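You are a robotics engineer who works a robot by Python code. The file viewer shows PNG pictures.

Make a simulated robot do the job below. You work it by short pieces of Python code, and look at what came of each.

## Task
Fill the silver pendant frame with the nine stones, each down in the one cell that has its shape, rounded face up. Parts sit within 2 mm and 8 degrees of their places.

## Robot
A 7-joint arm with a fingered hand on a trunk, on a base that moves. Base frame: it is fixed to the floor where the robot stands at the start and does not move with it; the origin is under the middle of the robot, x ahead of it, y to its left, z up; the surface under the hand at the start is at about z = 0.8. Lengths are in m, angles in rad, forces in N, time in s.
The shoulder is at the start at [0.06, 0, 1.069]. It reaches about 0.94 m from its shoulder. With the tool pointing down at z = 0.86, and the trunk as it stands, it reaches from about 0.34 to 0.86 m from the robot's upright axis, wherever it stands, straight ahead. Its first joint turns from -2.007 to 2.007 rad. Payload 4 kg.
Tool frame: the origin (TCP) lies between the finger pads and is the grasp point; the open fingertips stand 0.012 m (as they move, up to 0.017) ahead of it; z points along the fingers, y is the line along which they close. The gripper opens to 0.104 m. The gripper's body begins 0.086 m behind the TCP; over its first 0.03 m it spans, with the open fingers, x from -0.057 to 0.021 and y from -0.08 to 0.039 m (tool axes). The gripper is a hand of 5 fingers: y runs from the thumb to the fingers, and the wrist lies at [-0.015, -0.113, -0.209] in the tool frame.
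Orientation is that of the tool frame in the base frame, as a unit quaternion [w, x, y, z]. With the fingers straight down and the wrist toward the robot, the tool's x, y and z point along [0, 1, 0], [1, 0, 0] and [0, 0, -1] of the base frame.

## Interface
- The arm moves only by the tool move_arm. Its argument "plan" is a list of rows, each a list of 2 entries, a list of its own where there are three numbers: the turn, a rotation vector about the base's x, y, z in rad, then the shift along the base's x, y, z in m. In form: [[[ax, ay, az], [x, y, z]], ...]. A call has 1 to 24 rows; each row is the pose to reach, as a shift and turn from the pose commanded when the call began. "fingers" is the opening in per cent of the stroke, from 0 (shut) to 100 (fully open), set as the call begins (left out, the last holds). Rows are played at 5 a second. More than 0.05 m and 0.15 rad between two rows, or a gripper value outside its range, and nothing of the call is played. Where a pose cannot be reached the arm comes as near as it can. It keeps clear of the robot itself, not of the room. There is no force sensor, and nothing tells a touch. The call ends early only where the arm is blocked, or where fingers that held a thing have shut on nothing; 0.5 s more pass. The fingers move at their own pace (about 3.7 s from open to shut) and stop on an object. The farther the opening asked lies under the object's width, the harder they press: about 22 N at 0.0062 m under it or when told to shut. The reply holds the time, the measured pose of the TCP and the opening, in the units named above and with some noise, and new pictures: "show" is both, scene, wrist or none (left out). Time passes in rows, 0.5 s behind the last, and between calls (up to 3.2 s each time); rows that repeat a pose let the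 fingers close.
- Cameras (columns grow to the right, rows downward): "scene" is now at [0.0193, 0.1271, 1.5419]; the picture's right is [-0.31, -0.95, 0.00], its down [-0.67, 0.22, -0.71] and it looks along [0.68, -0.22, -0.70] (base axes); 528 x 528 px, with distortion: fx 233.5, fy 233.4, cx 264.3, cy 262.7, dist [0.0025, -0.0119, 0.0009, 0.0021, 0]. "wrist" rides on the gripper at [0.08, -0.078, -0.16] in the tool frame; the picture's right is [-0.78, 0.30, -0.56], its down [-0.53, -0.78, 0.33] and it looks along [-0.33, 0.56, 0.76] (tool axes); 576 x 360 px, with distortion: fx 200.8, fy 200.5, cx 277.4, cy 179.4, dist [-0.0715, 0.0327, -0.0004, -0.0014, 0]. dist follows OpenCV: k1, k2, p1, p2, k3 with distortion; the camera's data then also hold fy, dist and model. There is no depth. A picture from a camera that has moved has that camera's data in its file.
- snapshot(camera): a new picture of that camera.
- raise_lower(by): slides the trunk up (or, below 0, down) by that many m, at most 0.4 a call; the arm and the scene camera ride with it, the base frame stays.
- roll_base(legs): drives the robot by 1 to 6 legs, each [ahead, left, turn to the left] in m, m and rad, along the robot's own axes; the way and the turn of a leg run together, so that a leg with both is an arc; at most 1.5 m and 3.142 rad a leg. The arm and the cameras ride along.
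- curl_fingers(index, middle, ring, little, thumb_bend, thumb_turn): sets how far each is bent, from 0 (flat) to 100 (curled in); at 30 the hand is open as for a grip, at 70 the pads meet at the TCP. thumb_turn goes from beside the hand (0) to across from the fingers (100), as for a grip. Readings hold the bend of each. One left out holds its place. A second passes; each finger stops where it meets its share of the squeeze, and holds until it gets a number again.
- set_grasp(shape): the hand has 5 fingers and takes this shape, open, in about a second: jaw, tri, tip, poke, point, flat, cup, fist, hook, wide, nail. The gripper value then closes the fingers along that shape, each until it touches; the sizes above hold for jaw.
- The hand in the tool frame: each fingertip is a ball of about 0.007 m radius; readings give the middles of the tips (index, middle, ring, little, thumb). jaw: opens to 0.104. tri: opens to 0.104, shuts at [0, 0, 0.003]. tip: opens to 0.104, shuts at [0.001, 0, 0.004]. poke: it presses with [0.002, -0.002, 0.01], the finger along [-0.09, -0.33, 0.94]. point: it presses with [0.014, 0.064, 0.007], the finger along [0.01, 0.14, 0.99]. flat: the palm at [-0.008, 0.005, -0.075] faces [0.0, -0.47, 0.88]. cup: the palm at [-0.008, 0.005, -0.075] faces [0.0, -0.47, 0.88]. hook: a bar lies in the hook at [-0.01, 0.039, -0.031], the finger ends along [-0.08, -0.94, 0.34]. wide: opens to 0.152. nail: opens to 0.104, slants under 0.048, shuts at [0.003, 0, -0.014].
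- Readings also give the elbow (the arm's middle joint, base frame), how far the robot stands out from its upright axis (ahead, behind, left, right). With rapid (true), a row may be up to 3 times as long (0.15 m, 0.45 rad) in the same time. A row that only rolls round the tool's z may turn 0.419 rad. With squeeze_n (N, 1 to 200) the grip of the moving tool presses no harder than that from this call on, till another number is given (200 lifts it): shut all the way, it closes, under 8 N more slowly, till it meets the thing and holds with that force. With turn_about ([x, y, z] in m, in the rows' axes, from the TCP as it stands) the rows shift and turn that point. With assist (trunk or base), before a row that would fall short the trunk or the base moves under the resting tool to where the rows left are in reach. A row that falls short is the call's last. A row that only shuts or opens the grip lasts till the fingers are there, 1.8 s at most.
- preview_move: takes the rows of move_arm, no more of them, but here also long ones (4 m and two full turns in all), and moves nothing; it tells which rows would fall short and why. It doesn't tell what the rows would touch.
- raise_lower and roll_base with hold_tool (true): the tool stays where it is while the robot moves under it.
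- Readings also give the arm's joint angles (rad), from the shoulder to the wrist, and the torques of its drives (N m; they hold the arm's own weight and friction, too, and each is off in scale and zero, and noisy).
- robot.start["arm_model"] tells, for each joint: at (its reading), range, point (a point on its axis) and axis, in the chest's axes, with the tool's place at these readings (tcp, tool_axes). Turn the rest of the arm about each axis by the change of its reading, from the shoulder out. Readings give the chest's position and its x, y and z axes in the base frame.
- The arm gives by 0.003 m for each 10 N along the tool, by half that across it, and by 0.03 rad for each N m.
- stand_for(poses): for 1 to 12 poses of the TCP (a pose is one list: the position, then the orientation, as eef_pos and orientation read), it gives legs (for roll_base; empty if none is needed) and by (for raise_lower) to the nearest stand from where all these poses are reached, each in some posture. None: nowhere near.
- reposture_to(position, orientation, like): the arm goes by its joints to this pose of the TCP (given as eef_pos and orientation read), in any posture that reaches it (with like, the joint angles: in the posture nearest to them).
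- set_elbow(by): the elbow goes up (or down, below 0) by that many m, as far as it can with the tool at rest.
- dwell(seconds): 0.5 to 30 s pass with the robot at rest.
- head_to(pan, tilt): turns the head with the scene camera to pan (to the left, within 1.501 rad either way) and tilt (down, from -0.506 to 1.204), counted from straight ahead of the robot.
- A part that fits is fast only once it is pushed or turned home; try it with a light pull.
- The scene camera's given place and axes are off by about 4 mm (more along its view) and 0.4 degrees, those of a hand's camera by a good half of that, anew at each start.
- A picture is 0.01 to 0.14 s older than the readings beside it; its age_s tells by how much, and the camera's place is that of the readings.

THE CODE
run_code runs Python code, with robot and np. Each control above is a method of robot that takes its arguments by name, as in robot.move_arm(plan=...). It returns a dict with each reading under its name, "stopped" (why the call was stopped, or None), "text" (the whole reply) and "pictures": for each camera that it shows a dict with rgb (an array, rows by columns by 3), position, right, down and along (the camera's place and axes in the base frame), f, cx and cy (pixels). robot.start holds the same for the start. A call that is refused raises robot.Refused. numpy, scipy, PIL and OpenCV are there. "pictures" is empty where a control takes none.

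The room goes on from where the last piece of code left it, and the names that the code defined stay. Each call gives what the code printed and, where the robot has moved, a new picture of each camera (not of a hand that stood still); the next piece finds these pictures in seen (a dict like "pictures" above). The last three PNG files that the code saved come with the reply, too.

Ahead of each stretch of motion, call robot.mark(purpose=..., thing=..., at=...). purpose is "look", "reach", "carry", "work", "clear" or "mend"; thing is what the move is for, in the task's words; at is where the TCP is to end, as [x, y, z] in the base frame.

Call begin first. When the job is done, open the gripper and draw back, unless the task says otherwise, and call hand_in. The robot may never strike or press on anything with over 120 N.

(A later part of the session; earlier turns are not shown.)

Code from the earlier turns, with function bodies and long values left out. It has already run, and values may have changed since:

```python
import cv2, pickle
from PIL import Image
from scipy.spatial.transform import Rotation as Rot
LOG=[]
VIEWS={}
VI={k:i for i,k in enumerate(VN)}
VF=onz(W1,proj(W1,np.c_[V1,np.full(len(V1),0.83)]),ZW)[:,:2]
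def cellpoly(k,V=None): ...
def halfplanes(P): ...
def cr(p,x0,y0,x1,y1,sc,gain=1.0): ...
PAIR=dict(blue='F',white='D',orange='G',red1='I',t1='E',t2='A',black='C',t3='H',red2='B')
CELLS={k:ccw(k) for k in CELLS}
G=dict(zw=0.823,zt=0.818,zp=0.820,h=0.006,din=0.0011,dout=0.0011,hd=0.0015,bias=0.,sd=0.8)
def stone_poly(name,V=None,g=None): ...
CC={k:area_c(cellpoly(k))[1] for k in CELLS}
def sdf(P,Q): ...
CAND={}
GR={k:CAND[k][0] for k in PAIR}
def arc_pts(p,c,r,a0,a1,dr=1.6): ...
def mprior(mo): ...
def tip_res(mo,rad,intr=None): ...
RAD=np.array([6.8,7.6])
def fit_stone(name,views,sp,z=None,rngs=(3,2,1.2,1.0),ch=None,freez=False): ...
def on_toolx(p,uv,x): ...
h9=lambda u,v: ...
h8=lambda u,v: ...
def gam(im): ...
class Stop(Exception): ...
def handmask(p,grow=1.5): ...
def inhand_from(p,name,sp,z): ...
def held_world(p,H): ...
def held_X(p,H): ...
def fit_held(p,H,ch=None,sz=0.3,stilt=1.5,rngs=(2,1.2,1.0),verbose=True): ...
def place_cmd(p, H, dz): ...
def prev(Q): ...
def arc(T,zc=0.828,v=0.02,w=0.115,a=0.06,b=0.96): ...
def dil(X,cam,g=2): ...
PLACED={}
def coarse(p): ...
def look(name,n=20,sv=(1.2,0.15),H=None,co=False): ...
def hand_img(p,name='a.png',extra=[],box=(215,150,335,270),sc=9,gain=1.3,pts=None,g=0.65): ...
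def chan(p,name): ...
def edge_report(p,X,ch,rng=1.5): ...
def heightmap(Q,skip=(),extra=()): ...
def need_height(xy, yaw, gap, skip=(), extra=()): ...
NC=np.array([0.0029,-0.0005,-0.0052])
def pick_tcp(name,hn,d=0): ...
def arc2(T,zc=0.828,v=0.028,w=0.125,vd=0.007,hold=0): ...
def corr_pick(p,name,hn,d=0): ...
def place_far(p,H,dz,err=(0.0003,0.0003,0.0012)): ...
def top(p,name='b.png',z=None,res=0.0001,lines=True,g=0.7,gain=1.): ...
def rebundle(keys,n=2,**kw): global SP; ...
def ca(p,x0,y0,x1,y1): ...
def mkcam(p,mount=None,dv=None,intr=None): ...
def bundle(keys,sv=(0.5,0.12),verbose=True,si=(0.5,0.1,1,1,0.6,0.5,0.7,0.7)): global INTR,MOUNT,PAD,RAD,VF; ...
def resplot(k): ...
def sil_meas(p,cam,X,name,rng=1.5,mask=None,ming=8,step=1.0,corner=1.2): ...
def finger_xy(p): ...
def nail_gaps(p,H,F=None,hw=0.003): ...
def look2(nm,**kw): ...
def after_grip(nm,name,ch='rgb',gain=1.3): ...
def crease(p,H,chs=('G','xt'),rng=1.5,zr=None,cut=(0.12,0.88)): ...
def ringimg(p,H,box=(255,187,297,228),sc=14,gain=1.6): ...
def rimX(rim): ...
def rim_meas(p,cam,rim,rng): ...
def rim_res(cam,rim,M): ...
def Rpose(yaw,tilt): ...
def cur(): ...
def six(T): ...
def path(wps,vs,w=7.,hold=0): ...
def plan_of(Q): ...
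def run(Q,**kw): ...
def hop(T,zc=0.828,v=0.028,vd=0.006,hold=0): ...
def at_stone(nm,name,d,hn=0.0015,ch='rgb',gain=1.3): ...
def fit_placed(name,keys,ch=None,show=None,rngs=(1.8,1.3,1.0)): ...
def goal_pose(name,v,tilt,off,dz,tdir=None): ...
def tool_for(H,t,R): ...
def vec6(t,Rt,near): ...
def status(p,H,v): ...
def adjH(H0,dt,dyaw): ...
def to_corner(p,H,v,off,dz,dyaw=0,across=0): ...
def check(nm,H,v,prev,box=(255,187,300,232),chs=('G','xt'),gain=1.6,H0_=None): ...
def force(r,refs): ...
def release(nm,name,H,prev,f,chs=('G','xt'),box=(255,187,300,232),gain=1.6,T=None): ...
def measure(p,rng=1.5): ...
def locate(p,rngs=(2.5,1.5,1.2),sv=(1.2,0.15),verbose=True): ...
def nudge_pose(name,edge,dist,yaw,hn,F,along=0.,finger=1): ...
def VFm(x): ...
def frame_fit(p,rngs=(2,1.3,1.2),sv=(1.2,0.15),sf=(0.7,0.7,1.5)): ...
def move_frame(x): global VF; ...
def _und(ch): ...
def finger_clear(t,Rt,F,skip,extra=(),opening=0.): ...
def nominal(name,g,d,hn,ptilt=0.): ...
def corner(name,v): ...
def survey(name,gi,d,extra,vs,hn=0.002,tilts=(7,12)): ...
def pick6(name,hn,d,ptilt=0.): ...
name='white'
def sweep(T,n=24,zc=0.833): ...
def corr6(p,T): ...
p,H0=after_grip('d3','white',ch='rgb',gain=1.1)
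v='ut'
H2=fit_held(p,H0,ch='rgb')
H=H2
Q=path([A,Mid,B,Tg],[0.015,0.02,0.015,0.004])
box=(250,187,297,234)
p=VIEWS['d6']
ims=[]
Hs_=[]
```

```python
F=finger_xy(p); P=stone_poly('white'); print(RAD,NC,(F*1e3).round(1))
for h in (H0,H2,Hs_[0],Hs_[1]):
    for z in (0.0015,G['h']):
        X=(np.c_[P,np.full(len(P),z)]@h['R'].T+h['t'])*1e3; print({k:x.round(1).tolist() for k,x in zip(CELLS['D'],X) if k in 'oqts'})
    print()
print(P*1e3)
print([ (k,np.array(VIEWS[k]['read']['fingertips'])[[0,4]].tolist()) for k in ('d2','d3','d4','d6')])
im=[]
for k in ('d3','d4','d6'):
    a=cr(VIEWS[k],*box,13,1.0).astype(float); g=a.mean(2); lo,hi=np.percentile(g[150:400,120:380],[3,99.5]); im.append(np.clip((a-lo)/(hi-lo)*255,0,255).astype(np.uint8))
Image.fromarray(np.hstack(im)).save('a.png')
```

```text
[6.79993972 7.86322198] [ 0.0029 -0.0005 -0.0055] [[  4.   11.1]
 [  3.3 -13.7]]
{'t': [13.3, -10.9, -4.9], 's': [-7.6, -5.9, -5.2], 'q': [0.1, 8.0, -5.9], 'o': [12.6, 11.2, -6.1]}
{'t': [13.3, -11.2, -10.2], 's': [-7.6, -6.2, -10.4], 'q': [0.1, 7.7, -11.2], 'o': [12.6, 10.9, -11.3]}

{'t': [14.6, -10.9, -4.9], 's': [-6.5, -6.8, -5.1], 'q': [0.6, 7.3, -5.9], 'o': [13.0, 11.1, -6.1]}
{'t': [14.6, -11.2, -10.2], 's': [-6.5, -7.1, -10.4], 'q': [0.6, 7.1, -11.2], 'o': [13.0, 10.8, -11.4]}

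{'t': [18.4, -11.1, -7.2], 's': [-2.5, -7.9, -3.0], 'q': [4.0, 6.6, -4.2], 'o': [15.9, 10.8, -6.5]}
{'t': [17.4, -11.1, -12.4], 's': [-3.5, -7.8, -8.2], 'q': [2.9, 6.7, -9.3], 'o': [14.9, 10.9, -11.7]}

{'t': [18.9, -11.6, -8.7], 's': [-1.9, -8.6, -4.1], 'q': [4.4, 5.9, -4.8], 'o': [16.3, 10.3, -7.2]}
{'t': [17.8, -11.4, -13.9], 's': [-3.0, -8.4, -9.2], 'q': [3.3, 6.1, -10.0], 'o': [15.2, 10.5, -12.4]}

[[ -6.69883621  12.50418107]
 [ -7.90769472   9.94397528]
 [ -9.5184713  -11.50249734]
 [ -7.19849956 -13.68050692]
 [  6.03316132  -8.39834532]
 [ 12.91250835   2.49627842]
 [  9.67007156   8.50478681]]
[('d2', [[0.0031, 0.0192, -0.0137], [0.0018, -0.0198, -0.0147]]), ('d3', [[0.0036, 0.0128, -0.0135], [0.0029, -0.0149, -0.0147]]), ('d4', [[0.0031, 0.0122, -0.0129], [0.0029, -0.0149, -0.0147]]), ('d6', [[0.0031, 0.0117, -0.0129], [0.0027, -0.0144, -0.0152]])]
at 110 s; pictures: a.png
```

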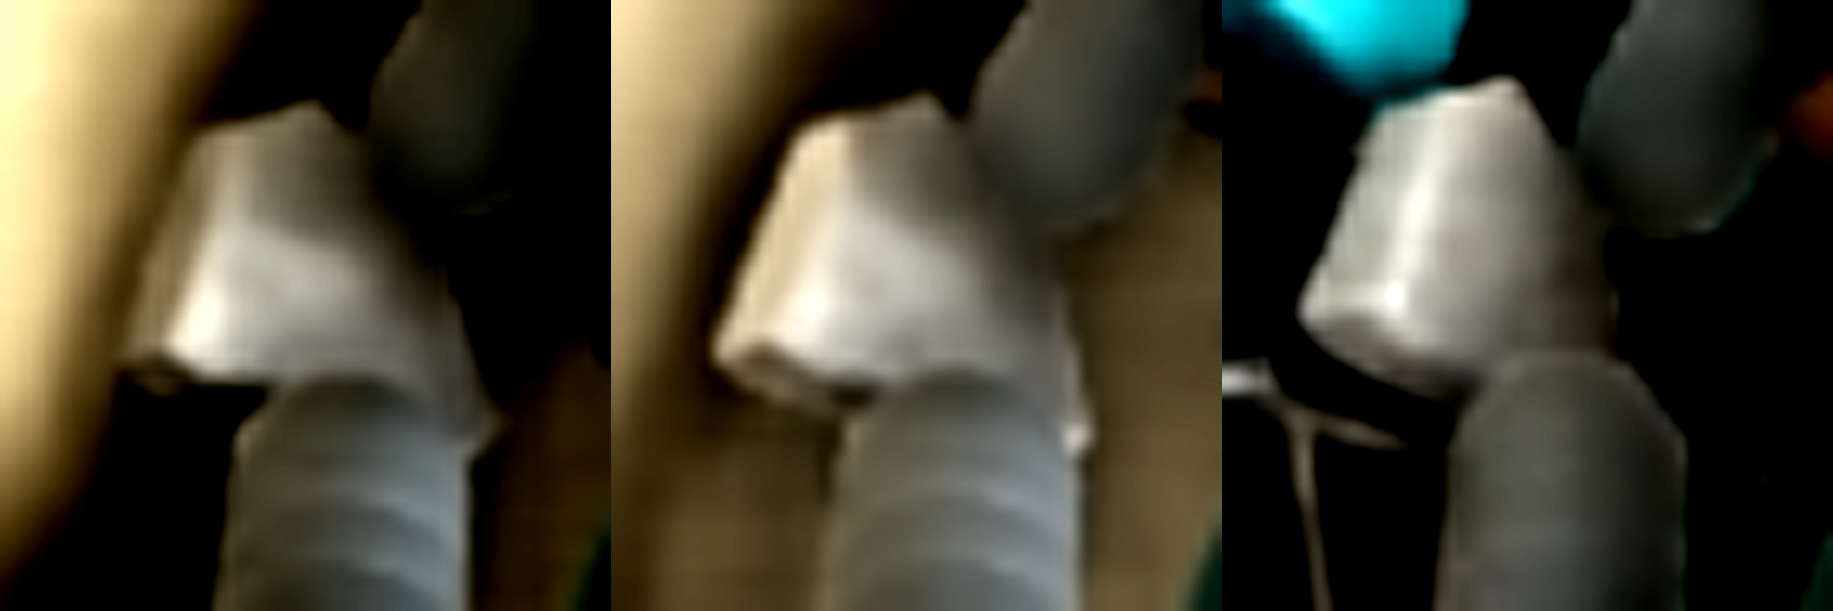

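```python
H=Hs_[0]
Tg=vec6(*tool_for(H,*goal_pose(name,v,7.5,0.0015,0.0022,tdir=112)),-16)
cam=mkcam(p); err=vec6(cam['t'],cam['Rt'],-16)-cur(); print(Tg,err)
print([finger_clear(*tool_for(H,*goal_pose(name,v,7.5,0,dz,tdir=112)),F,[name],(),op) for dz in(-0.001,-0.0026) for op in(0,0.0025)])
Tg=Tg-[0,0,0.0007,0,0,0]
c=cur(); Q=np.array([c+s*(Tg-c) for s in (0.35,0.8,1.0)]); Q[0,2]=c[2]+0.1*(Tg[2]-c[2]); Q[1,2]=c[2]+0.5*(Tg[2]-c[2])
for q in Q:
    Rt=Rpose(q[3],q[4:]); Xb=(np.c_[P,np.zeros(len(P))]@H['R'].T+H['t'])@Rt.T+q[:3]
    print(q.round(4),finger_clear(q[:3],Rt,F,[name]),((Xb[:,2]-G['zw'])*1e3).round(1))
print(robot.preview_move(plan=plan_of(Q))['text'])
```

```text
[  0.54922634  -0.24126971   0.82002876 -13.46388634 -18.0294518
  -0.78572583] [-2.66238953e-04  2.19629920e-05  8.92390034e-04  1.37976375e-02
  1.76132246e-01  3.88624032e-01]
[[2.5, 2.3], [1.7, 1.6], [0.9, 0.7], [0.1, 0.0]]
[  0.5488  -0.2382   0.8186 -14.7864  -9.0312  -0.5627] [4.4, 6.2] [4.4 4.2 3.4 3.4 4.3 5.  5. ]
[  0.5491  -0.2403   0.8189 -13.8708 -15.2608  -0.7171] [3.9, 5.2] [2.1 2.2 3.7 4.  4.3 3.8 3.2]
[  0.5492  -0.2413   0.8193 -13.4639 -18.0295  -0.7857] [4.0, 4.9] [1.4 1.6 4.1 4.5 4.5 3.5 2.7]
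every row is in reach
fingertips at the last pose, as now bent (base frame): [[0.562, -0.237, 0.833], [0.544, -0.231, 0.876], [0.538, -0.244, 0.888], [0.534, -0.253, 0.896], [0.537, -0.231, 0.832]]
at 110 s; pictures: scene, wrist
```

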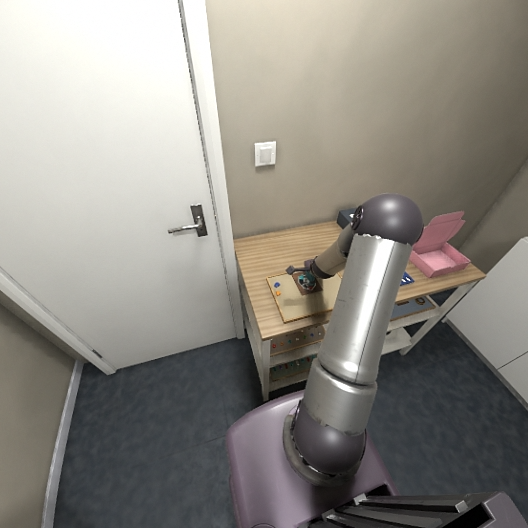

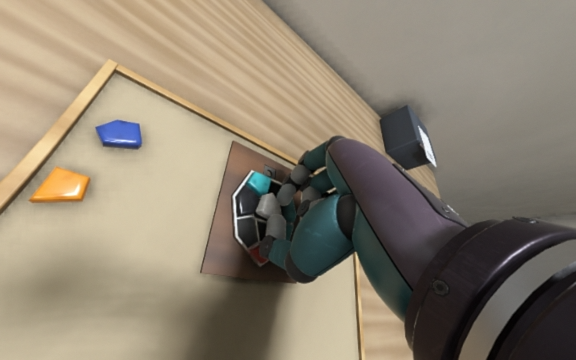

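```python
Q[0,2]+=0.0008; Q[1,2]+=0.0007
robot.mark(purpose='carry',thing='white stone',at=Tg[:3].tolist())
r=run(Q)
p=look2('d7',H=H,co=True); print((finger_xy(p)*1e3).round(2).tolist())
Hx=fit_held(p,H,ch='rgb',sz=0.3,stilt=4,rngs=(2.5,1.5,1.0)); status(p,Hx,v); edge_report(p,held_X(p,Hx),'rgb'); print(nail_gaps(p,Hx).round(2))
Image.fromarray(np.hstack([ringimg(VIEWS['d6'],H,box=box,gain=1.2,sc=13),ringimg(p,H,box=box,gain=1.2,sc=13),hand_img(p,'b.png',extra=[held_X(p,Hx)],pts=Hx['M'],box=box,sc=13,gain=1.3)])).save('b.png')
```

```text
t 111.1 stopped None pos [0.5493, -0.2412, 0.8201] err mm [0.1 0.1 0.8] rot err deg [ 0.2   0.3  -0.31] w 0.0105
  bend [74.0, 99.0, 100.0, 100.0, 50.0, 100.0] tips [[0.0031, 0.0117, -0.0129], [-0.0079, -0.0029, -0.0558], [-0.0245, -0.0047, -0.0641], [-0.0377, -0.0056, -0.0689], [0.0018, -0.0141, -0.0148]] 
  q [0.445, 0.759, 0.035, 1.887, 0.426, -0.305, -0.75] tau [0.13, -15.86, -0.5, -4.67, -0.08, -0.98, -0.02] chest [0.0007, 0.0006, 1.0686] base [-0.0001, -0.0015, 0.005]
settled err mm [-0.06 -0.8   0.23] deg [ 0.09  0.09 -0.3 ]
[0. 1. 0. 0. 0. 0.]
dv [-0.6   0.88  0.13  0.01  0.17 -0.04] n 71 472 ridge 0.096 cost 0.31 stone pts {'blue': 143, 'orange': 108, 'red2': 0}
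  frame-only shift [ 0.05 -0.06] ridge 0.079
vision tcp [ 0.5486 -0.2412  0.8197] err [-0.62  0.02  0.37] rot [ 0.1   0.26 -0.35]
[[3.77, 11.18], [2.75, -14.23]]
in-hand change (tool axes) [-0.26 -0.53 -0.08  2.47  0.36 -2.22] n 45 mad 0.06
corner off: xyz [-0.71 -1.34  2.58] along -0.67 across 1.36 turn 1.22 base z {'u': 2.4, 't': 2.7, 's': 4.9, 'r': 5.1, 'q': 4.5, 'o': 3.4, 'p': 2.8}
rgb n-114: k=15 off=-0.16 ang=2.8 sd=0.48 | n161: k=16 off=-0.00 ang=0.4 sd=0.05 | n36: k=12 off=-0.13 ang=-3.1 sd=0.11 | n11: k=13 off=0.08 ang=3.7 sd=0.26
[3.99 4.55]
at 111 s; pictures: scene, wrist, b.png
```

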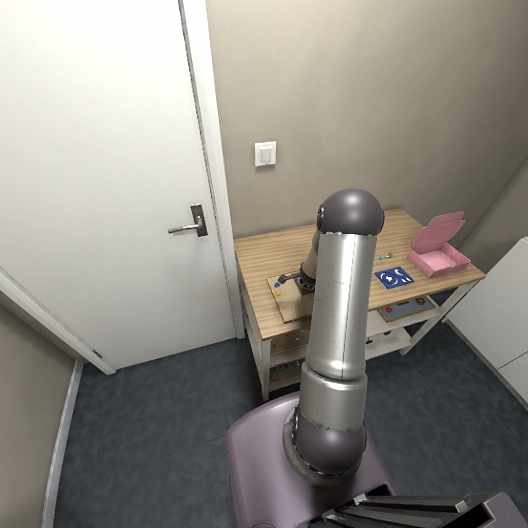

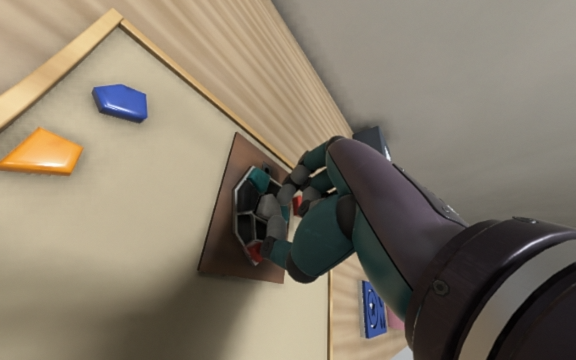

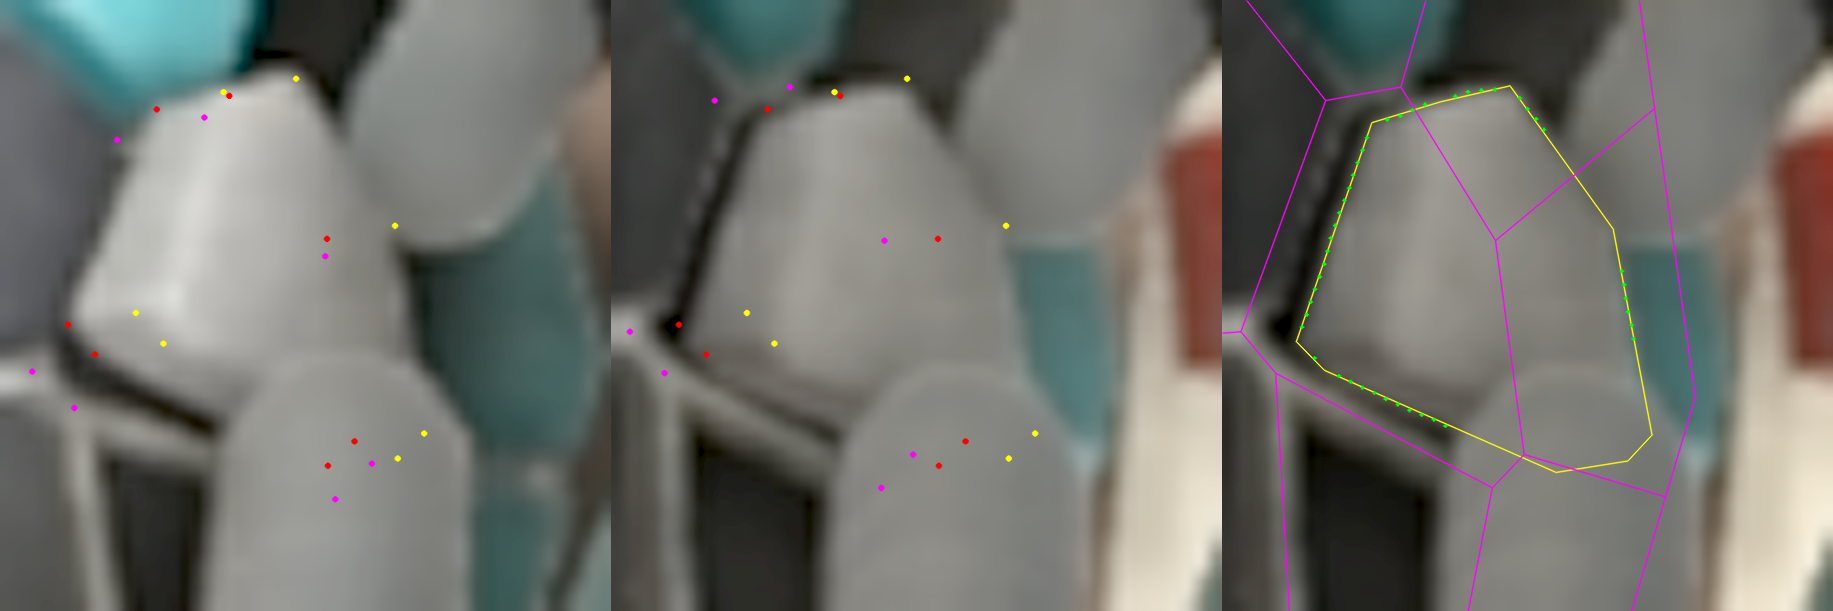

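```python
H=Hx; F=finger_xy(p)
cam=mkcam(p); err=vec6(cam['t'],cam['Rt'],-16)-cur(); print(err*[1e3,1e3,1e3,1,1,1])
for tl,td in ((6,126),(7,120),(7,130),(8,126),(8,135)):
    T1=vec6(*tool_for(H,*goal_pose(name,v,tl,0.001,-0.0009,tdir=td)),-16)-err
    t_,R_=goal_pose(name,v,tl,0.001,-0.0009,tdir=td)
    print(tl,td,((T1-cur())*[1e3,1e3,1e3,1,1,1]).round(1),[finger_clear(*tool_for(H,*goal_pose(name,v,tl,o_,dz,tdir=td)),F,[name],(),op) for o_,dz,op in((0.001,-0.001,0),(0,-0.0021,0),(0,-0.0026,0.0025))],((np.c_[P,np.zeros(7)]@R_.T+t_)[:,2]*1e3-G['zw']*1e3).round(1))
```

```text
[-0.61610933  0.02428918  0.3680128  -0.30425413  0.09253405  0.36063534]
6 126 [ 0.9  0.4 -3.5 -1.6  1.  -3.4] [[1.2, 0.1], [0.8, -1.0], [-0.4, -2.2]] [-1.  -0.8  0.9  1.2  1.6  1.1  0.4]
7 120 [ 0.8  0.4 -3.  -1.6 -0.2 -3.4] [[1.8, 0.3], [1.4, -0.8], [0.2, -2.0]] [-1.  -0.8  1.4  1.7  2.   1.3  0.4]
7 130 [ 0.9  0.4 -3.2 -1.7  0.5 -4.4] [[1.7, -0.3], [1.3, -1.4], [0.1, -2.6]] [-1.  -0.8  1.   1.4  2.   1.5  0.7]
8 126 [ 0.8  0.4 -2.7 -1.8 -0.6 -4.6] [[2.3, -0.3], [1.9, -1.3], [0.7, -2.5]] [-1.  -0.8  1.5  1.9  2.4  1.7  0.8]
8 135 [ 0.9  0.4 -2.9 -1.9  0.2 -5.5] [[2.1, -0.8], [1.8, -1.9], [0.6, -3.1]] [-1.  -0.8  1.1  1.6  2.3  1.9  1. ]
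at 111 s; pictures: none, as the robot has not moved
```

```python
for v_,td in (('ut',100),('u',95),('u',105),('up',85),('up',92),('p',52),('p',65),('po',22),('po',40),('po',55),('o',0)):
  for tl in (6,9):
    T1=vec6(*tool_for(H,*goal_pose(name,v_,tl,0.001,-0.0009,tdir=td)),-16)-err
    t_,R_=goal_pose(name,v_,tl,0.001,-0.0009,tdir=td)
    print(v_,tl,td,((T1-cur())*[1e3,1e3,1e3,1,1,1]).round(1),[finger_clear(*tool_for(H,*goal_pose(name,v_,tl,o_,dz,tdir=td)),F,[name],(),op) for o_,dz,op in((0.001,-0.001,0),(0,-0.0021,0),(0,-0.0026,0.0025))],((np.c_[P,np.zeros(7)]@R_.T+t_)[:,2]*1e3-G['zw']*1e3).round(1))
print(CELLS['D'],finger_clear(cam['t'],cam['Rt'],F,[name]))
```

```text
ut 6 100 [ 0.8  0.4 -3.3 -1.4 -0.  -1. ] [[1.1, 1.4], [0.7, 0.3], [-0.5, -0.9]] [-1.  -0.8  1.4  1.7  1.4  0.4 -0.3]
ut 9 100 [ 0.8  0.5 -2.1 -1.4 -3.  -1.5] [[2.7, 1.6], [2.3, 0.5], [1.0, -0.7]] [-1.1 -0.7  2.5  2.9  2.5  1.  -0. ]
u 6 95 [ 0.7  0.3 -3.2 -1.3 -0.1 -0.5] [[1.1, 1.7], [0.7, 0.7], [-0.4, -0.6]] [-0.9 -0.6  1.6  1.8  1.4  0.3 -0.3]
u 9 95 [ 0.7  0.4 -2.  -1.3 -3.1 -0.7] [[2.7, 2.1], [2.3, 1.0], [1.1, -0.2]] [-0.9 -0.5  2.8  3.2  2.5  0.9 -0.1]
u 6 105 [ 0.7  0.3 -3.2 -1.4  0.1 -1.5] [[1.3, 1.2], [0.9, 0.1], [-0.3, -1.1]] [-0.9 -0.7  1.4  1.7  1.6  0.6 -0.1]
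u 9 105 [ 0.7  0.4 -1.9 -1.5 -2.8 -2.2] [[2.9, 1.3], [2.6, 0.2], [1.4, -1.0]] [-0.9 -0.6  2.6  3.   2.8  1.4  0.4]
up 6 85 [ 0.2  0.2 -3.5 -1.2 -0.1  0.6] [[0.8, 2.0], [0.3, 1.0], [-0.8, -0.2]] [-1.  -0.8  1.5  1.7  1.  -0.2 -0.8]
up 9 85 [ 0.3  0.3 -2.3 -1.2 -3.1  0.8] [[2.2, 2.5], [1.7, 1.6], [0.6, 0.4]] [-1.1 -0.7  2.7  3.   2.   0.2 -0.7]
up 6 92 [ 0.3  0.2 -3.5 -1.3 -0.1 -0.2] [[0.9, 1.5], [0.4, 0.6], [-0.7, -0.6]] [-1.1 -0.9  1.4  1.6  1.1 -0.  -0.7]
up 9 92 [ 0.3  0.2 -2.3 -1.3 -3.1 -0.3] [[2.3, 1.9], [1.8, 0.9], [0.6, -0.3]] [-1.3 -0.9  2.5  2.8  2.1  0.4 -0.5]
p 6 52 [-0.4  0.4 -3.5 -0.9  1.2  3.7] [[0.6, 2.8], [-0.3, 1.8], [-1.2, 1.0]] [-0.2  0.1  2.   2.   0.7 -0.6 -0.9]
p 9 52 [-0.4  0.5 -2.3 -0.7 -1.2  5.5] [[1.6, 3.9], [0.8, 2.9], [-0.0, 2.0]] [ 0.2  0.6  3.4  3.5  1.5 -0.5 -0.9]
p 6 65 [-0.4  0.4 -3.4 -1.   0.5  2.5] [[0.8, 2.6], [-0.0, 1.6], [-1.0, 0.7]] [-0.6 -0.3  1.8  1.9  0.9 -0.5 -0.9]
p 9 65 [-0.4  0.5 -2.2 -0.8 -2.3  3.8] [[2.0, 3.4], [1.2, 2.4], [0.3, 1.6]] [-0.4  0.1  3.2  3.4  1.7 -0.3 -0.9]
po 6 22 [-0.8  0.9 -3.9 -0.7  3.6  5.5] [[-0.1, 3.0], [-1.2, 2.2], [-2.0, 1.2]] [ 0.6  0.8  1.8  1.6  0.2 -0.9 -0.9]
po 9 22 [-0.8  0.9 -3.  -0.4  2.5  8.3] [[0.5, 4.1], [-0.6, 3.3], [-1.3, 2.4]] [ 1.3  1.6  3.1  2.9  0.7 -1.  -0.8]
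po 6 40 [-0.8  0.8 -3.7 -0.8  2.   4.6] [[0.4, 2.9], [-0.7, 1.9], [-1.5, 1.1]] [ 0.1  0.3  1.9  1.9  0.5 -0.8 -1. ]
po 9 40 [-0.7  0.9 -2.6 -0.5  0.1  6.8] [[1.2, 3.9], [0.2, 3.1], [-0.6, 2.1]] [ 0.6  1.   3.3  3.2  1.1 -0.8 -1. ]
po 6 55 [-0.7  0.8 -3.6 -0.9  1.   3.4] [[0.7, 2.5], [-0.4, 1.6], [-1.3, 0.7]] [-0.4 -0.1  1.8  1.9  0.6 -0.7 -1.1]
po 9 55 [-0.7  0.9 -2.5 -0.7 -1.5  5.1] [[1.7, 3.5], [0.7, 2.6], [-0.2, 1.7]] [-0.2  0.3  3.1  3.2  1.4 -0.7 -1.1]
o 6 0 [-0.9  1.3 -4.3 -0.6  5.9  6. ] [[-0.6, 3.1], [-1.8, 2.3], [-2.6, 1.3]] [ 1.1  1.3  1.4  1.2 -0.2 -0.9 -0.6]
o 9 0 [-0.9  1.3 -3.6 -0.3  5.9  8.9] [[-0.3, 4.2], [-1.5, 3.4], [-2.2, 2.5]] [ 2.2  2.4  2.6  2.2  0.2 -0.9 -0.4]
utsrqop [4.4, 5.3]
at 111 s; pictures: none, as the robot has not moved
```

```python
T1=vec6(*tool_for(H,*goal_pose(name,v,9,0.0014,-0.0008,tdir=106)),-16)-err
T2=vec6(*tool_for(H,*goal_pose(name,v,9,-0.0010,-0.0018,tdir=106)),-16)-err
c=cur(); T0=T1.copy(); T0[2]+=0.0016
for t_ in (T0,T1,T2): t_[3]+=0.5
Q=path([T0,T1,T2],0.0012,w=2.5); print(((Q-c)*[1e3,1e3,1e3,1,1,1]).round(2))
robot.mark(purpose='carry',thing='white stone',at=T2[:3].tolist())
ref=[LOG[-1]]
r=run(Q)
def chk(nm,H,prev,ch='rgb',stilt=3,gain=1.3):
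    p=look2(nm,H=H,co=True); print((finger_xy(p)*1e3).round(2).tolist()); status(p,H,v)
    Hx=fit_held(p,H,ch=ch,sz=0.3,stilt=stilt,rngs=(2,1.4,1.0)); status(p,Hx,v); edge_report(p,held_X(p,Hx),ch); print(nail_gaps(p,Hx).round(2))
    Image.fromarray(np.hstack([ringimg(VIEWS[prev],H,box=box,gain=gain,sc=13),ringimg(p,H,box=box,gain=gain,sc=13),hand_img(p,'a.png',extra=[held_X(p,Hx)],pts=Hx['M'],box=box,sc=13,gain=gain)])).save('a.png'); return p,Hx
p,Hx=chk('d8',H,'d7'); print(force(LOG[-1],ref))
```

```text
[[ 0.61  0.08 -0.13 -0.59 -1.59 -1.38]
 [ 1.05  0.14 -0.48 -1.02 -2.75 -2.38]
 [ 1.05  0.14 -1.62 -1.02 -2.75 -2.38]
 [ 0.86  0.39 -2.32 -1.02 -2.75 -2.38]
 [ 0.1   1.43 -2.79 -1.02 -2.75 -2.38]
 [-0.36  2.08 -2.98 -1.02 -2.75 -2.38]]
t 112.7 stopped None pos [0.548, -0.2392, 0.8183] err mm [-0.9 -0.   2. ] rot err deg [ 0.06  0.17 -0.25] w 0.0106
  bend [74.0, 99.0, 100.0, 100.0, 50.0, 100.0] tips [[0.0031, 0.0117, -0.0129], [-0.0079, -0.0029, -0.0558], [-0.0245, -0.0047, -0.0641], [-0.0377, -0.0056, -0.0689], [0.0018, -0.0141, -0.0148]] 
  q [0.44, 0.777, 0.052, 1.923, 0.407, -0.431, -0.728] tau [-1.22, -14.66, 0.46, -2.74, 0.01, -0.27, 0.09] chest [0.0004, 0.0004, 1.0686] base [-0.0001, -0.0015, 0.005]
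settled err mm [0.36 0.45 0.82] deg [ 0.13  0.03 -0.14]
[-1.  0.  0.  0.  0.  0.]
dv [-1.08  0.24  0.29 -0.55  0.46 -0.17] n 44 458 ridge 0.121 cost 0.4 stone pts {'blue': 144, 'orange': 147, 'red2': 0}
  frame-only shift [ 0.02 -0.1 ] ridge 0.082
vision tcp [ 0.5482 -0.2386  0.8175] err [-0.7   0.59  1.12] rot [-0.41  0.5  -0.31]
[[3.77, 11.33], [2.08, -14.4]]
corner off: xyz [-0.88  1.3  -1.22] along 1.57 across -0.05 turn 0.55 base z {'u': -1.4, 't': -1.0, 's': 2.3, 'r': 2.8, 'q': 2.4, 'o': 0.9, 'p': -0.2}
in-hand change (tool axes) [-0.31  0.53  0.08  3.15  0.27  1.35] n 32 mad 0.1
corner off: xyz [-0.25  1.27 -0.62] along 1.18 across -0.54 turn -1.57 base z {'u': -0.8, 't': -0.4, 's': 2.6, 'r': 2.9, 'q': 2.1, 'o': 0.5, 'p': -0.3}
rgb n-117: k=15 off=-0.19 ang=1.2 sd=0.45 | n161: k=6 off=0.27 ang=0.4 sd=0.49 | n35: k=12 off=-0.33 ang=-2.6 sd=0.15 | n11: k=13 off=0.07 ang=2.6 sd=0.36
[3.65 5.18]
[ 1.9 -3.1  0.6]
at 113 s; pictures: scene, wrist, a.png
```

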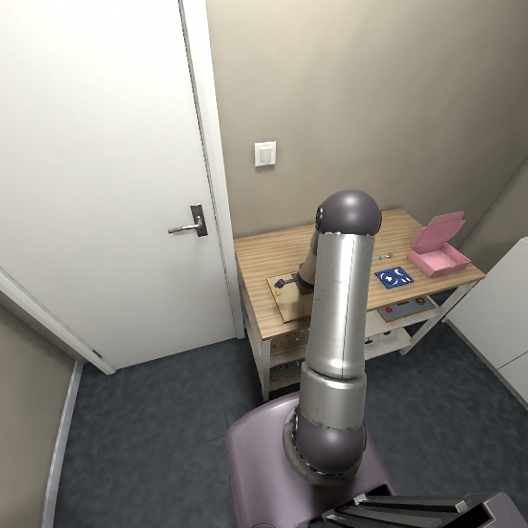

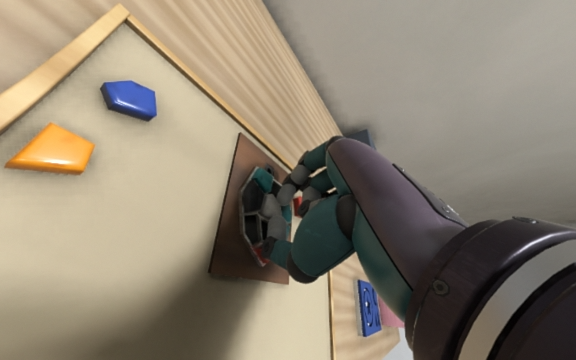

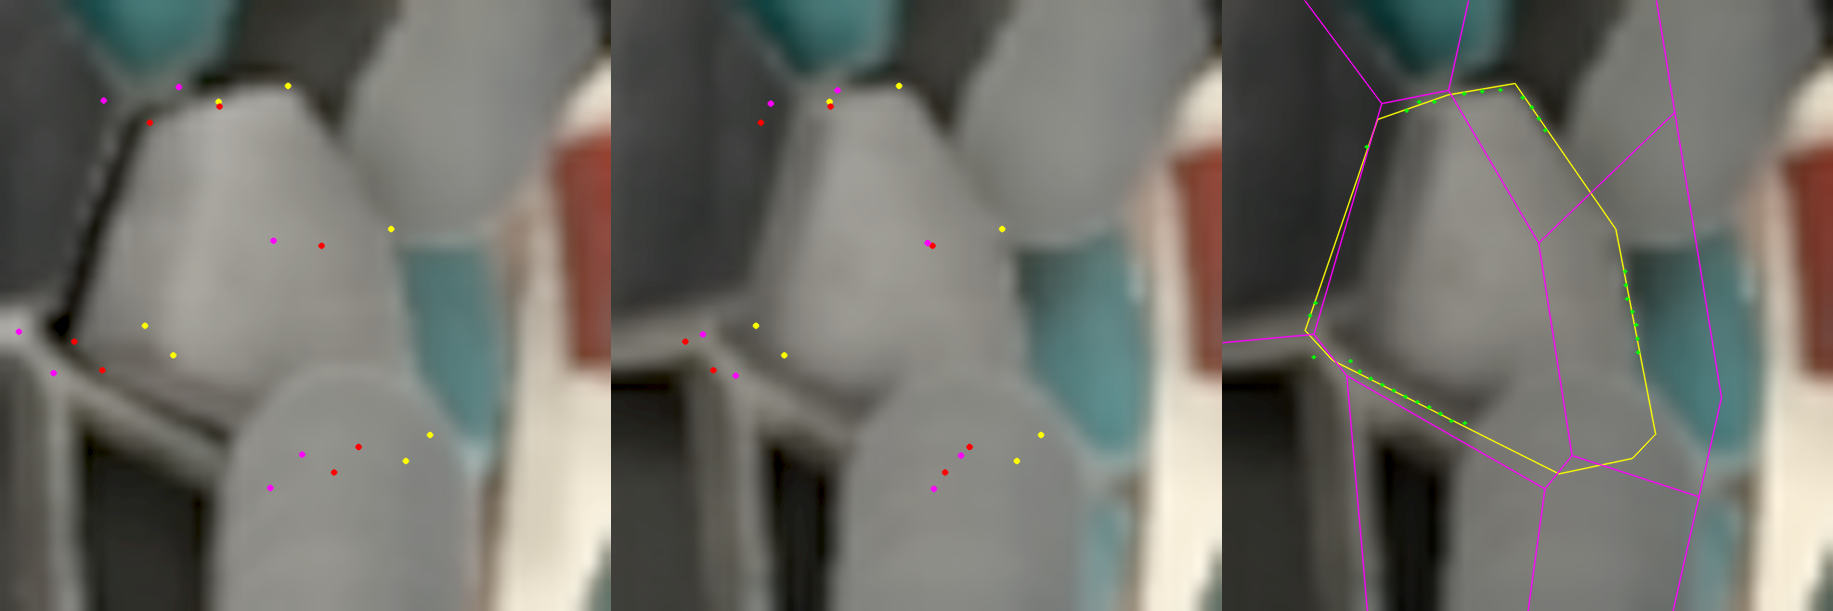

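```python
frame_fit(p); crease(p,H,('G','B'),rng=2); crease(VIEWS['d7'],H,('G','B'),rng=2)
Image.fromarray(np.hstack([hand_img(VIEWS[k],'a.png',box=(228,160,318,275),sc=9,gain=2.0) for k in ('d7','d8')])).save('a.png')
```

```text
frame shift at pin mm, turn deg [-0.28  0.44 -0.27] dv [-0.88  0.06 -0.58 -0.15  0.11 -0.08] n 44 ridge 0.062 cost 0.29
   G ts: k=6 off=0.13 ang=8.7 sd=0.08 | rq: k=9 off=0.24 ang=0.2 sd=0.10 | qo: k=4 off=0.30 ang=-2.7 sd=0.05 | pu: k=17 off=-0.06 ang=-8.7 sd=1.27
   B ts: k=6 off=0.15 ang=8.1 sd=0.10 | rq: k=9 off=0.26 ang=0.4 sd=0.11 | qo: k=4 off=0.30 ang=-2.7 sd=0.05 | pu: k=17 off=-0.05 ang=-8.6 sd=1.27
   G ts: k=6 off=0.30 ang=9.5 sd=0.04 | rq: k=9 off=-0.01 ang=0.1 sd=0.06 | qo: k=4 off=0.10 ang=0.0 sd=0.00 | pu: k=16 off=-0.37 ang=8.9 sd=0.51
   B ts: k=6 off=0.30 ang=9.5 sd=0.04 | rq: k=9 off=-0.01 ang=0.1 sd=0.06 | qo: k=4 off=0.15 ang=2.7 sd=0.02 | pu: k=16 off=-0.39 ang=8.7 sd=0.52
at 113 s; pictures: a.png
```

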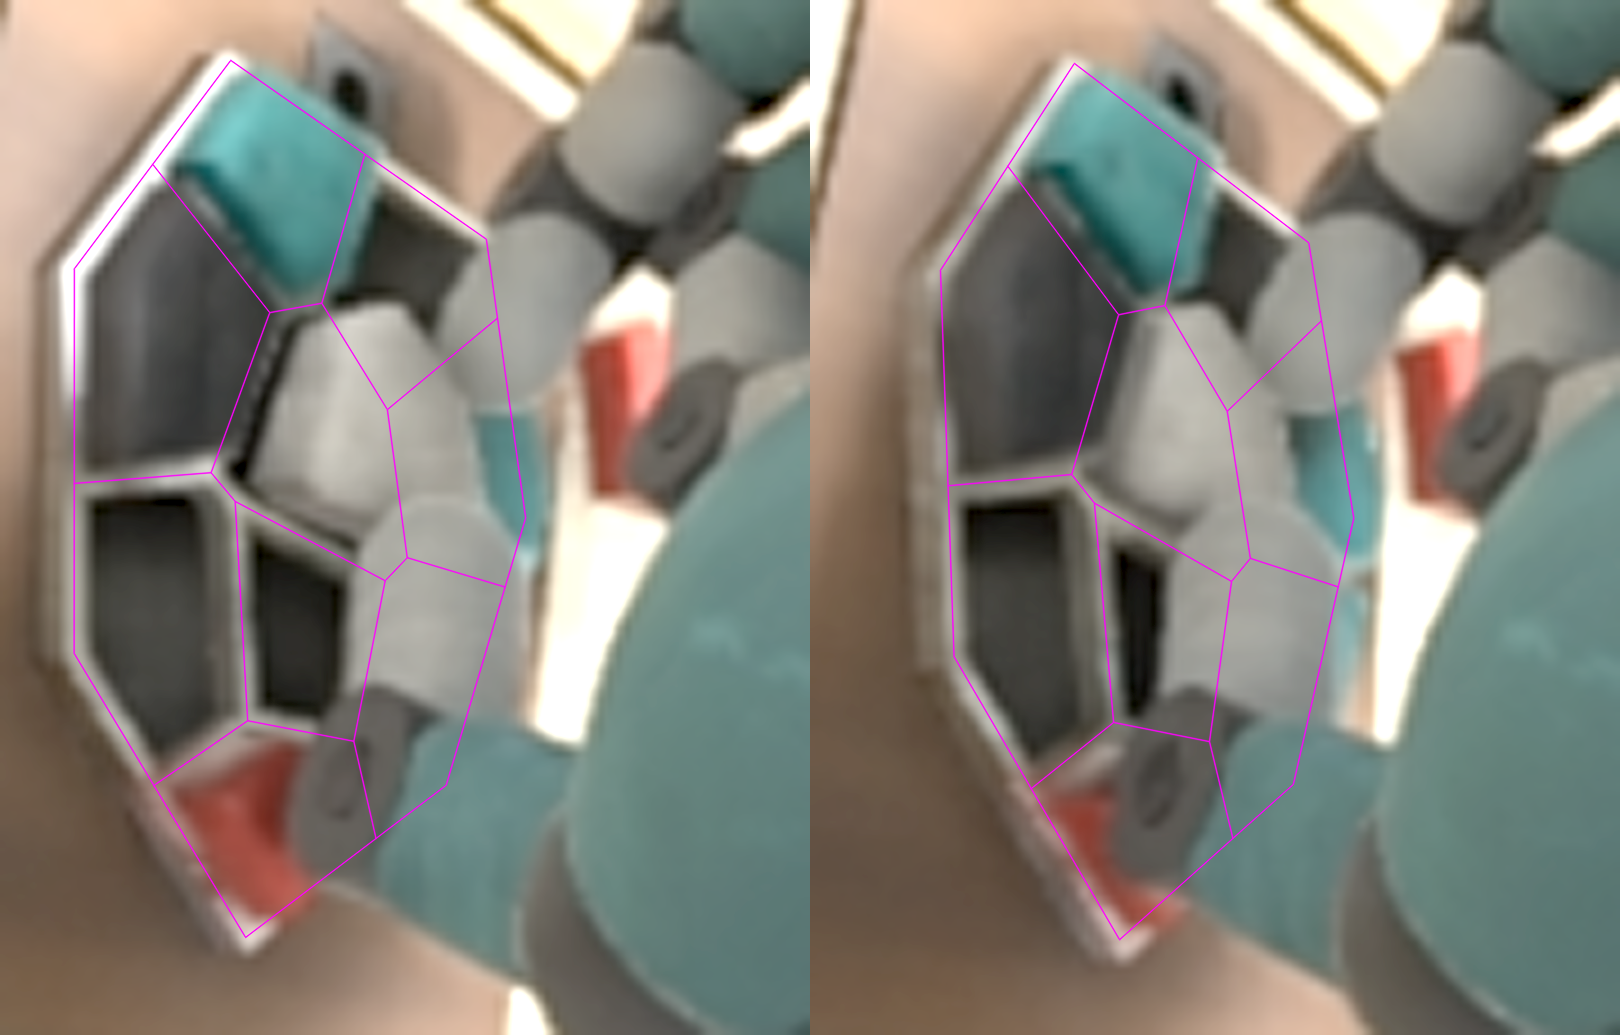

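```python
move_frame(np.array([-0.25,0.44,-0.2]))
robot.mark(purpose='clear',thing='white stone',at=cur()[:3].tolist())
p=release('d9',name,H,'d8',16,chs=('G','B'),box=box,gain=1.6)
frame_fit(p)
```

```text
t 113.6 stopped None pos [0.5495, -0.2384, 0.8188] err mm [0.6 0.8 2.5] rot err deg [0.13 0.3  0.06] w 0.0172
  bend [73.0, 99.0, 100.0, 100.0, 50.0, 100.0] tips [[0.0028, 0.0154, -0.0143], [-0.0079, -0.0029, -0.0558], [-0.0245, -0.0047, -0.0641], [-0.0377, -0.0056, -0.0689], [0.0006, -0.0154, -0.0162]] 
  q [0.438, 0.775, 0.051, 1.923, 0.41, -0.428, -0.731] tau [-0.02, -14.72, -0.56, -2.92, 0.13, -0.23, 0.03] chest [0.0006, 0.0006, 1.0686] base [-0.0001, -0.0015, 0.005]
settled err mm [0.55 0.42 0.5 ] deg [ 0.17  0.15 -0.06]
[0.  1.5 0.  0.  0.  0. ]
dv [-0.93  1.59  0.56  0.18  0.29  0.11] n 44 482 ridge 0.101 cost 0.37 stone pts {'blue': 67, 'orange': 207, 'red2': 0}
  frame-only shift [0.16 0.07] ridge 0.064
vision tcp [ 0.5486 -0.2371  0.8174] err [-0.23  2.08  1.06] rot [0.36 0.44 0.05]
   G ts: k=8 off=-0.86 ang=4.1 sd=0.08 | rq: k=10 off=1.00 ang=-1.1 sd=0.10 | qo: k=12 off=0.92 ang=-0.9 sd=0.13 | pu: k=17 off=0.56 ang=15.7 sd=0.94
   B ts: k=8 off=-0.84 ang=3.8 sd=0.09 | rq: k=10 off=0.99 ang=-1.1 sd=0.08 | qo: k=12 off=0.92 ang=-0.9 sd=0.13 | pu: k=17 off=0.73 ang=17.4 sd=0.74
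frame shift at pin mm, turn deg [-0.38  0.06  0.14] dv [-1.11  1.57  0.53  0.2   0.3   0.04] n 45 ridge 0.064 cost 0.37
at 114 s; pictures: scene, wrist, a.png
```

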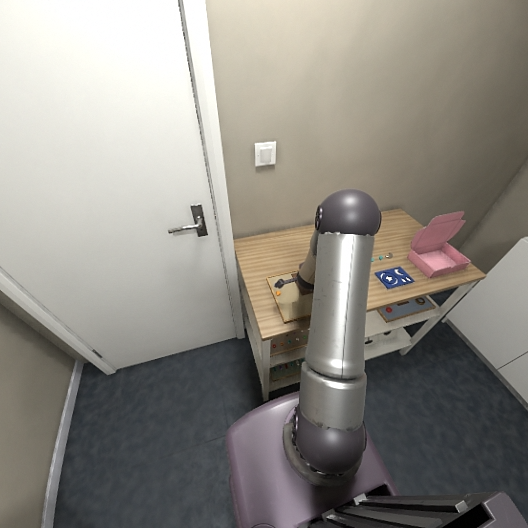

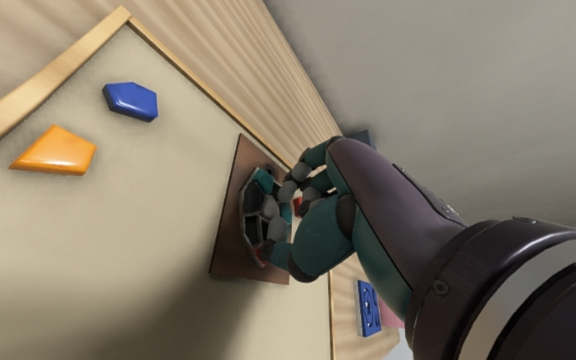

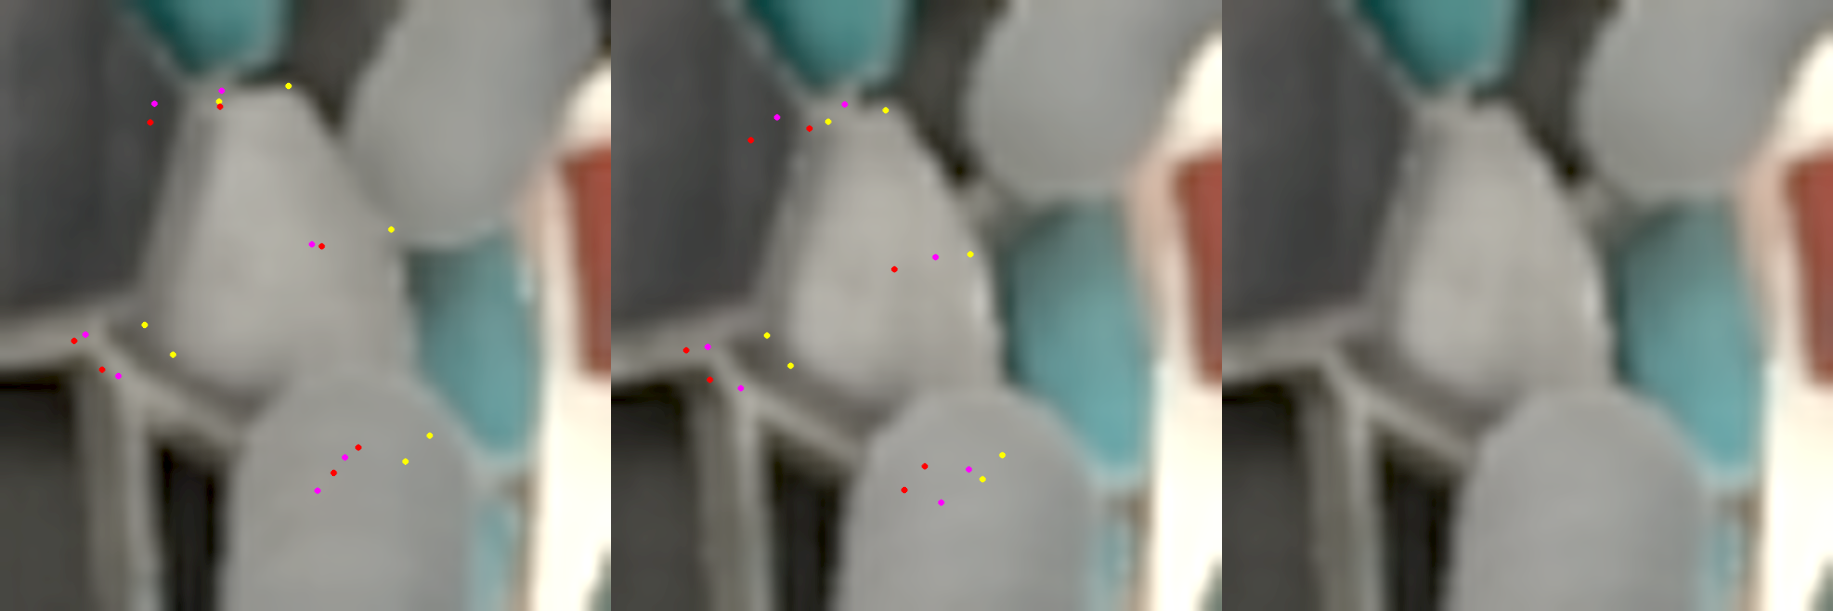

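```python
PLACED['white']=(np.r_[CC['D'],0],G['zw']-0.0026)
import matplotlib; matplotlib.use('Agg')
```

```text
Traceback (most recent call last):
  File "code109", line 2, in <module>
    import matplotlib; matplotlib.use('Agg')
    ^^^^^^^^^^^^^^^^^
ModuleNotFoundError: No module named 'matplotlib'
at 114 s; pictures: none, as the robot has not moved
```

```python
im=np.full((1000,1000,3),255,np.uint8); c0=np.array([0.544,-0.228]); Tm=lambda X:np.round(np.c_[500-(X[:,1]-c0[1])*1e4,500-(X[:,0]-c0[0])*1e4]).astype(np.int32)
for k in CELLS:
    cv2.polylines(im,[Tm(cellpoly(k))],True,(0,0,0),2)
for k in PLACED: cv2.fillPoly(im,[Tm(stone_poly(k)+CC[PAIR[k]])],(200,200,200))
for k in VI: cv2.putText(im,k,tuple((Tm(VF[[VI[k]]])[0]+[5,-5]).tolist()),0,0.8,(0,0,255),2)
for nm in ('red2','orange','blue'):
    P=stone_poly(nm); n,o=halfplanes(P); L=CELLS[PAIR[nm]]; cv2.polylines(im,[Tm(P+CC[PAIR[nm]])],True,(255,0,0),1)
    print(nm,[(L[i]+L[(i+1)%len(L)],round(float(np.degrees(np.arctan2(n[i,1],n[i,0])))),round(float(np.linalg.norm(P[i]-P[(i+1)%len(L)])*1e3),1)) for i in range(len(L))])
    for i,g in enumerate(CAND[nm]):
        print('  ',i,{k:np.round(g[k],4).tolist() for k in('phi','off','ang','mg','ecc','w','e')})
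        if i<2: cv2.polylines(im,[Tm(np.array([g['q1'],g['q2']])+CC[PAIR[nm]])],False,(0,160,0) if i==0 else (255,128,0),2)
for nm in ('t1','red1','t3','t2','black'): print(nm,{k:np.round(GR[nm][k],4).tolist() for k in('phi','ang','w','e')})
Image.fromarray(im).save('a.png')
```

```text
red2 [('oq', 148, 12.3), ('qd', -135, 21.8), ('dc', -69, 7.7), ('cb', -2, 20.0), ('bo', 80, 16.9)]
   0 {'phi': 163.8, 'off': -0.003, 'ang': 15.1964, 'mg': 0.0039, 'ecc': 0.0012, 'w': 0.021, 'e': [0, 3]}
   1 {'phi': 63.8, 'off': 0.002, 'ang': 18.5253, 'mg': 0.0047, 'ecc': 0.0, 'w': 0.019, 'e': [4, 1]}
   2 {'phi': 23.8, 'off': -0.003, 'ang': 26.0494, 'mg': 0.0049, 'ecc': 0.0003, 'w': 0.0178, 'e': [3, 1]}
   3 {'phi': 95.8, 'off': -0.005, 'ang': 16.6909, 'mg': 0.0026, 'ecc': 0.0031, 'w': 0.0225, 'e': [4, 2]}
   4 {'phi': 127.8, 'off': 0.005, 'ang': 22.1988, 'mg': 0.0036, 'ecc': 0.0029, 'w': 0.0246, 'e': [0, 2]}
orange [('vw', -176, 12.9), ('ws', -97, 14.3), ('st', -4, 19.5), ('tv', 106, 17.3)]
   0 {'phi': -0.2, 'off': 0.0, 'ang': 5.2539, 'mg': 0.0045, 'ecc': 0.0005, 'w': 0.0152, 'e': [2, 0]}
   1 {'phi': 95.8, 'off': 0.001, 'ang': 11.4303, 'mg': 0.0052, 'ecc': 0.0003, 'w': 0.0158, 'e': [3, 1]}
blue [('kj', 142, 12.8), ('jv', -143, 10.4), ('vt', -74, 18.5), ('tu', -25, 3.0), ('ul', 20, 14.4), ('lk', 104, 12.6)]
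   0 {'phi': 103.8, 'off': 0.0, 'ang': 5.0047, 'mg': 0.0033, 'ecc': 0.0002, 'w': 0.017, 'e': [5, 2]}
   1 {'phi': 31.8, 'off': -0.001, 'ang': 11.1739, 'mg': 0.0051, 'ecc': 0.0, 'w': 0.0221, 'e': [4, 1]}
   2 {'phi': 151.8, 'off': -0.002, 'ang': 11.6806, 'mg': 0.0012, 'ecc': 0.0013, 'w': 0.0207, 'e': [0, 3]}
   3 {'phi': 123.8, 'off': 0.005, 'ang': 19.7364, 'mg': 0.003, 'ecc': 0.0029, 'w': 0.0153, 'e': [0, 2]}
   4 {'phi': 171.8, 'off': -0.005, 'ang': 30.2705, 'mg': 0.0027, 'ecc': 0.0016, 'w': 0.0185, 'e': [0, 4]}
t1 {'phi': 111.8, 'ang': 0.6467, 'w': 0.0191, 'e': [0, 3]}
red1 {'phi': 35.8, 'ang': 2.5663, 'w': 0.014, 'e': [4, 1]}
t3 {'phi': 79.8, 'ang': 7.1916, 'w': 0.0136, 'e': [0, 3]}
t2 {'phi': 71.8, 'ang': 9.3759, 'w': 0.0198, 'e': [4, 2]}
black {'phi': 71.8, 'ang': 6.9146, 'w': 0.0185, 'e': [4, 2]}
at 114 s; pictures: a.png
```

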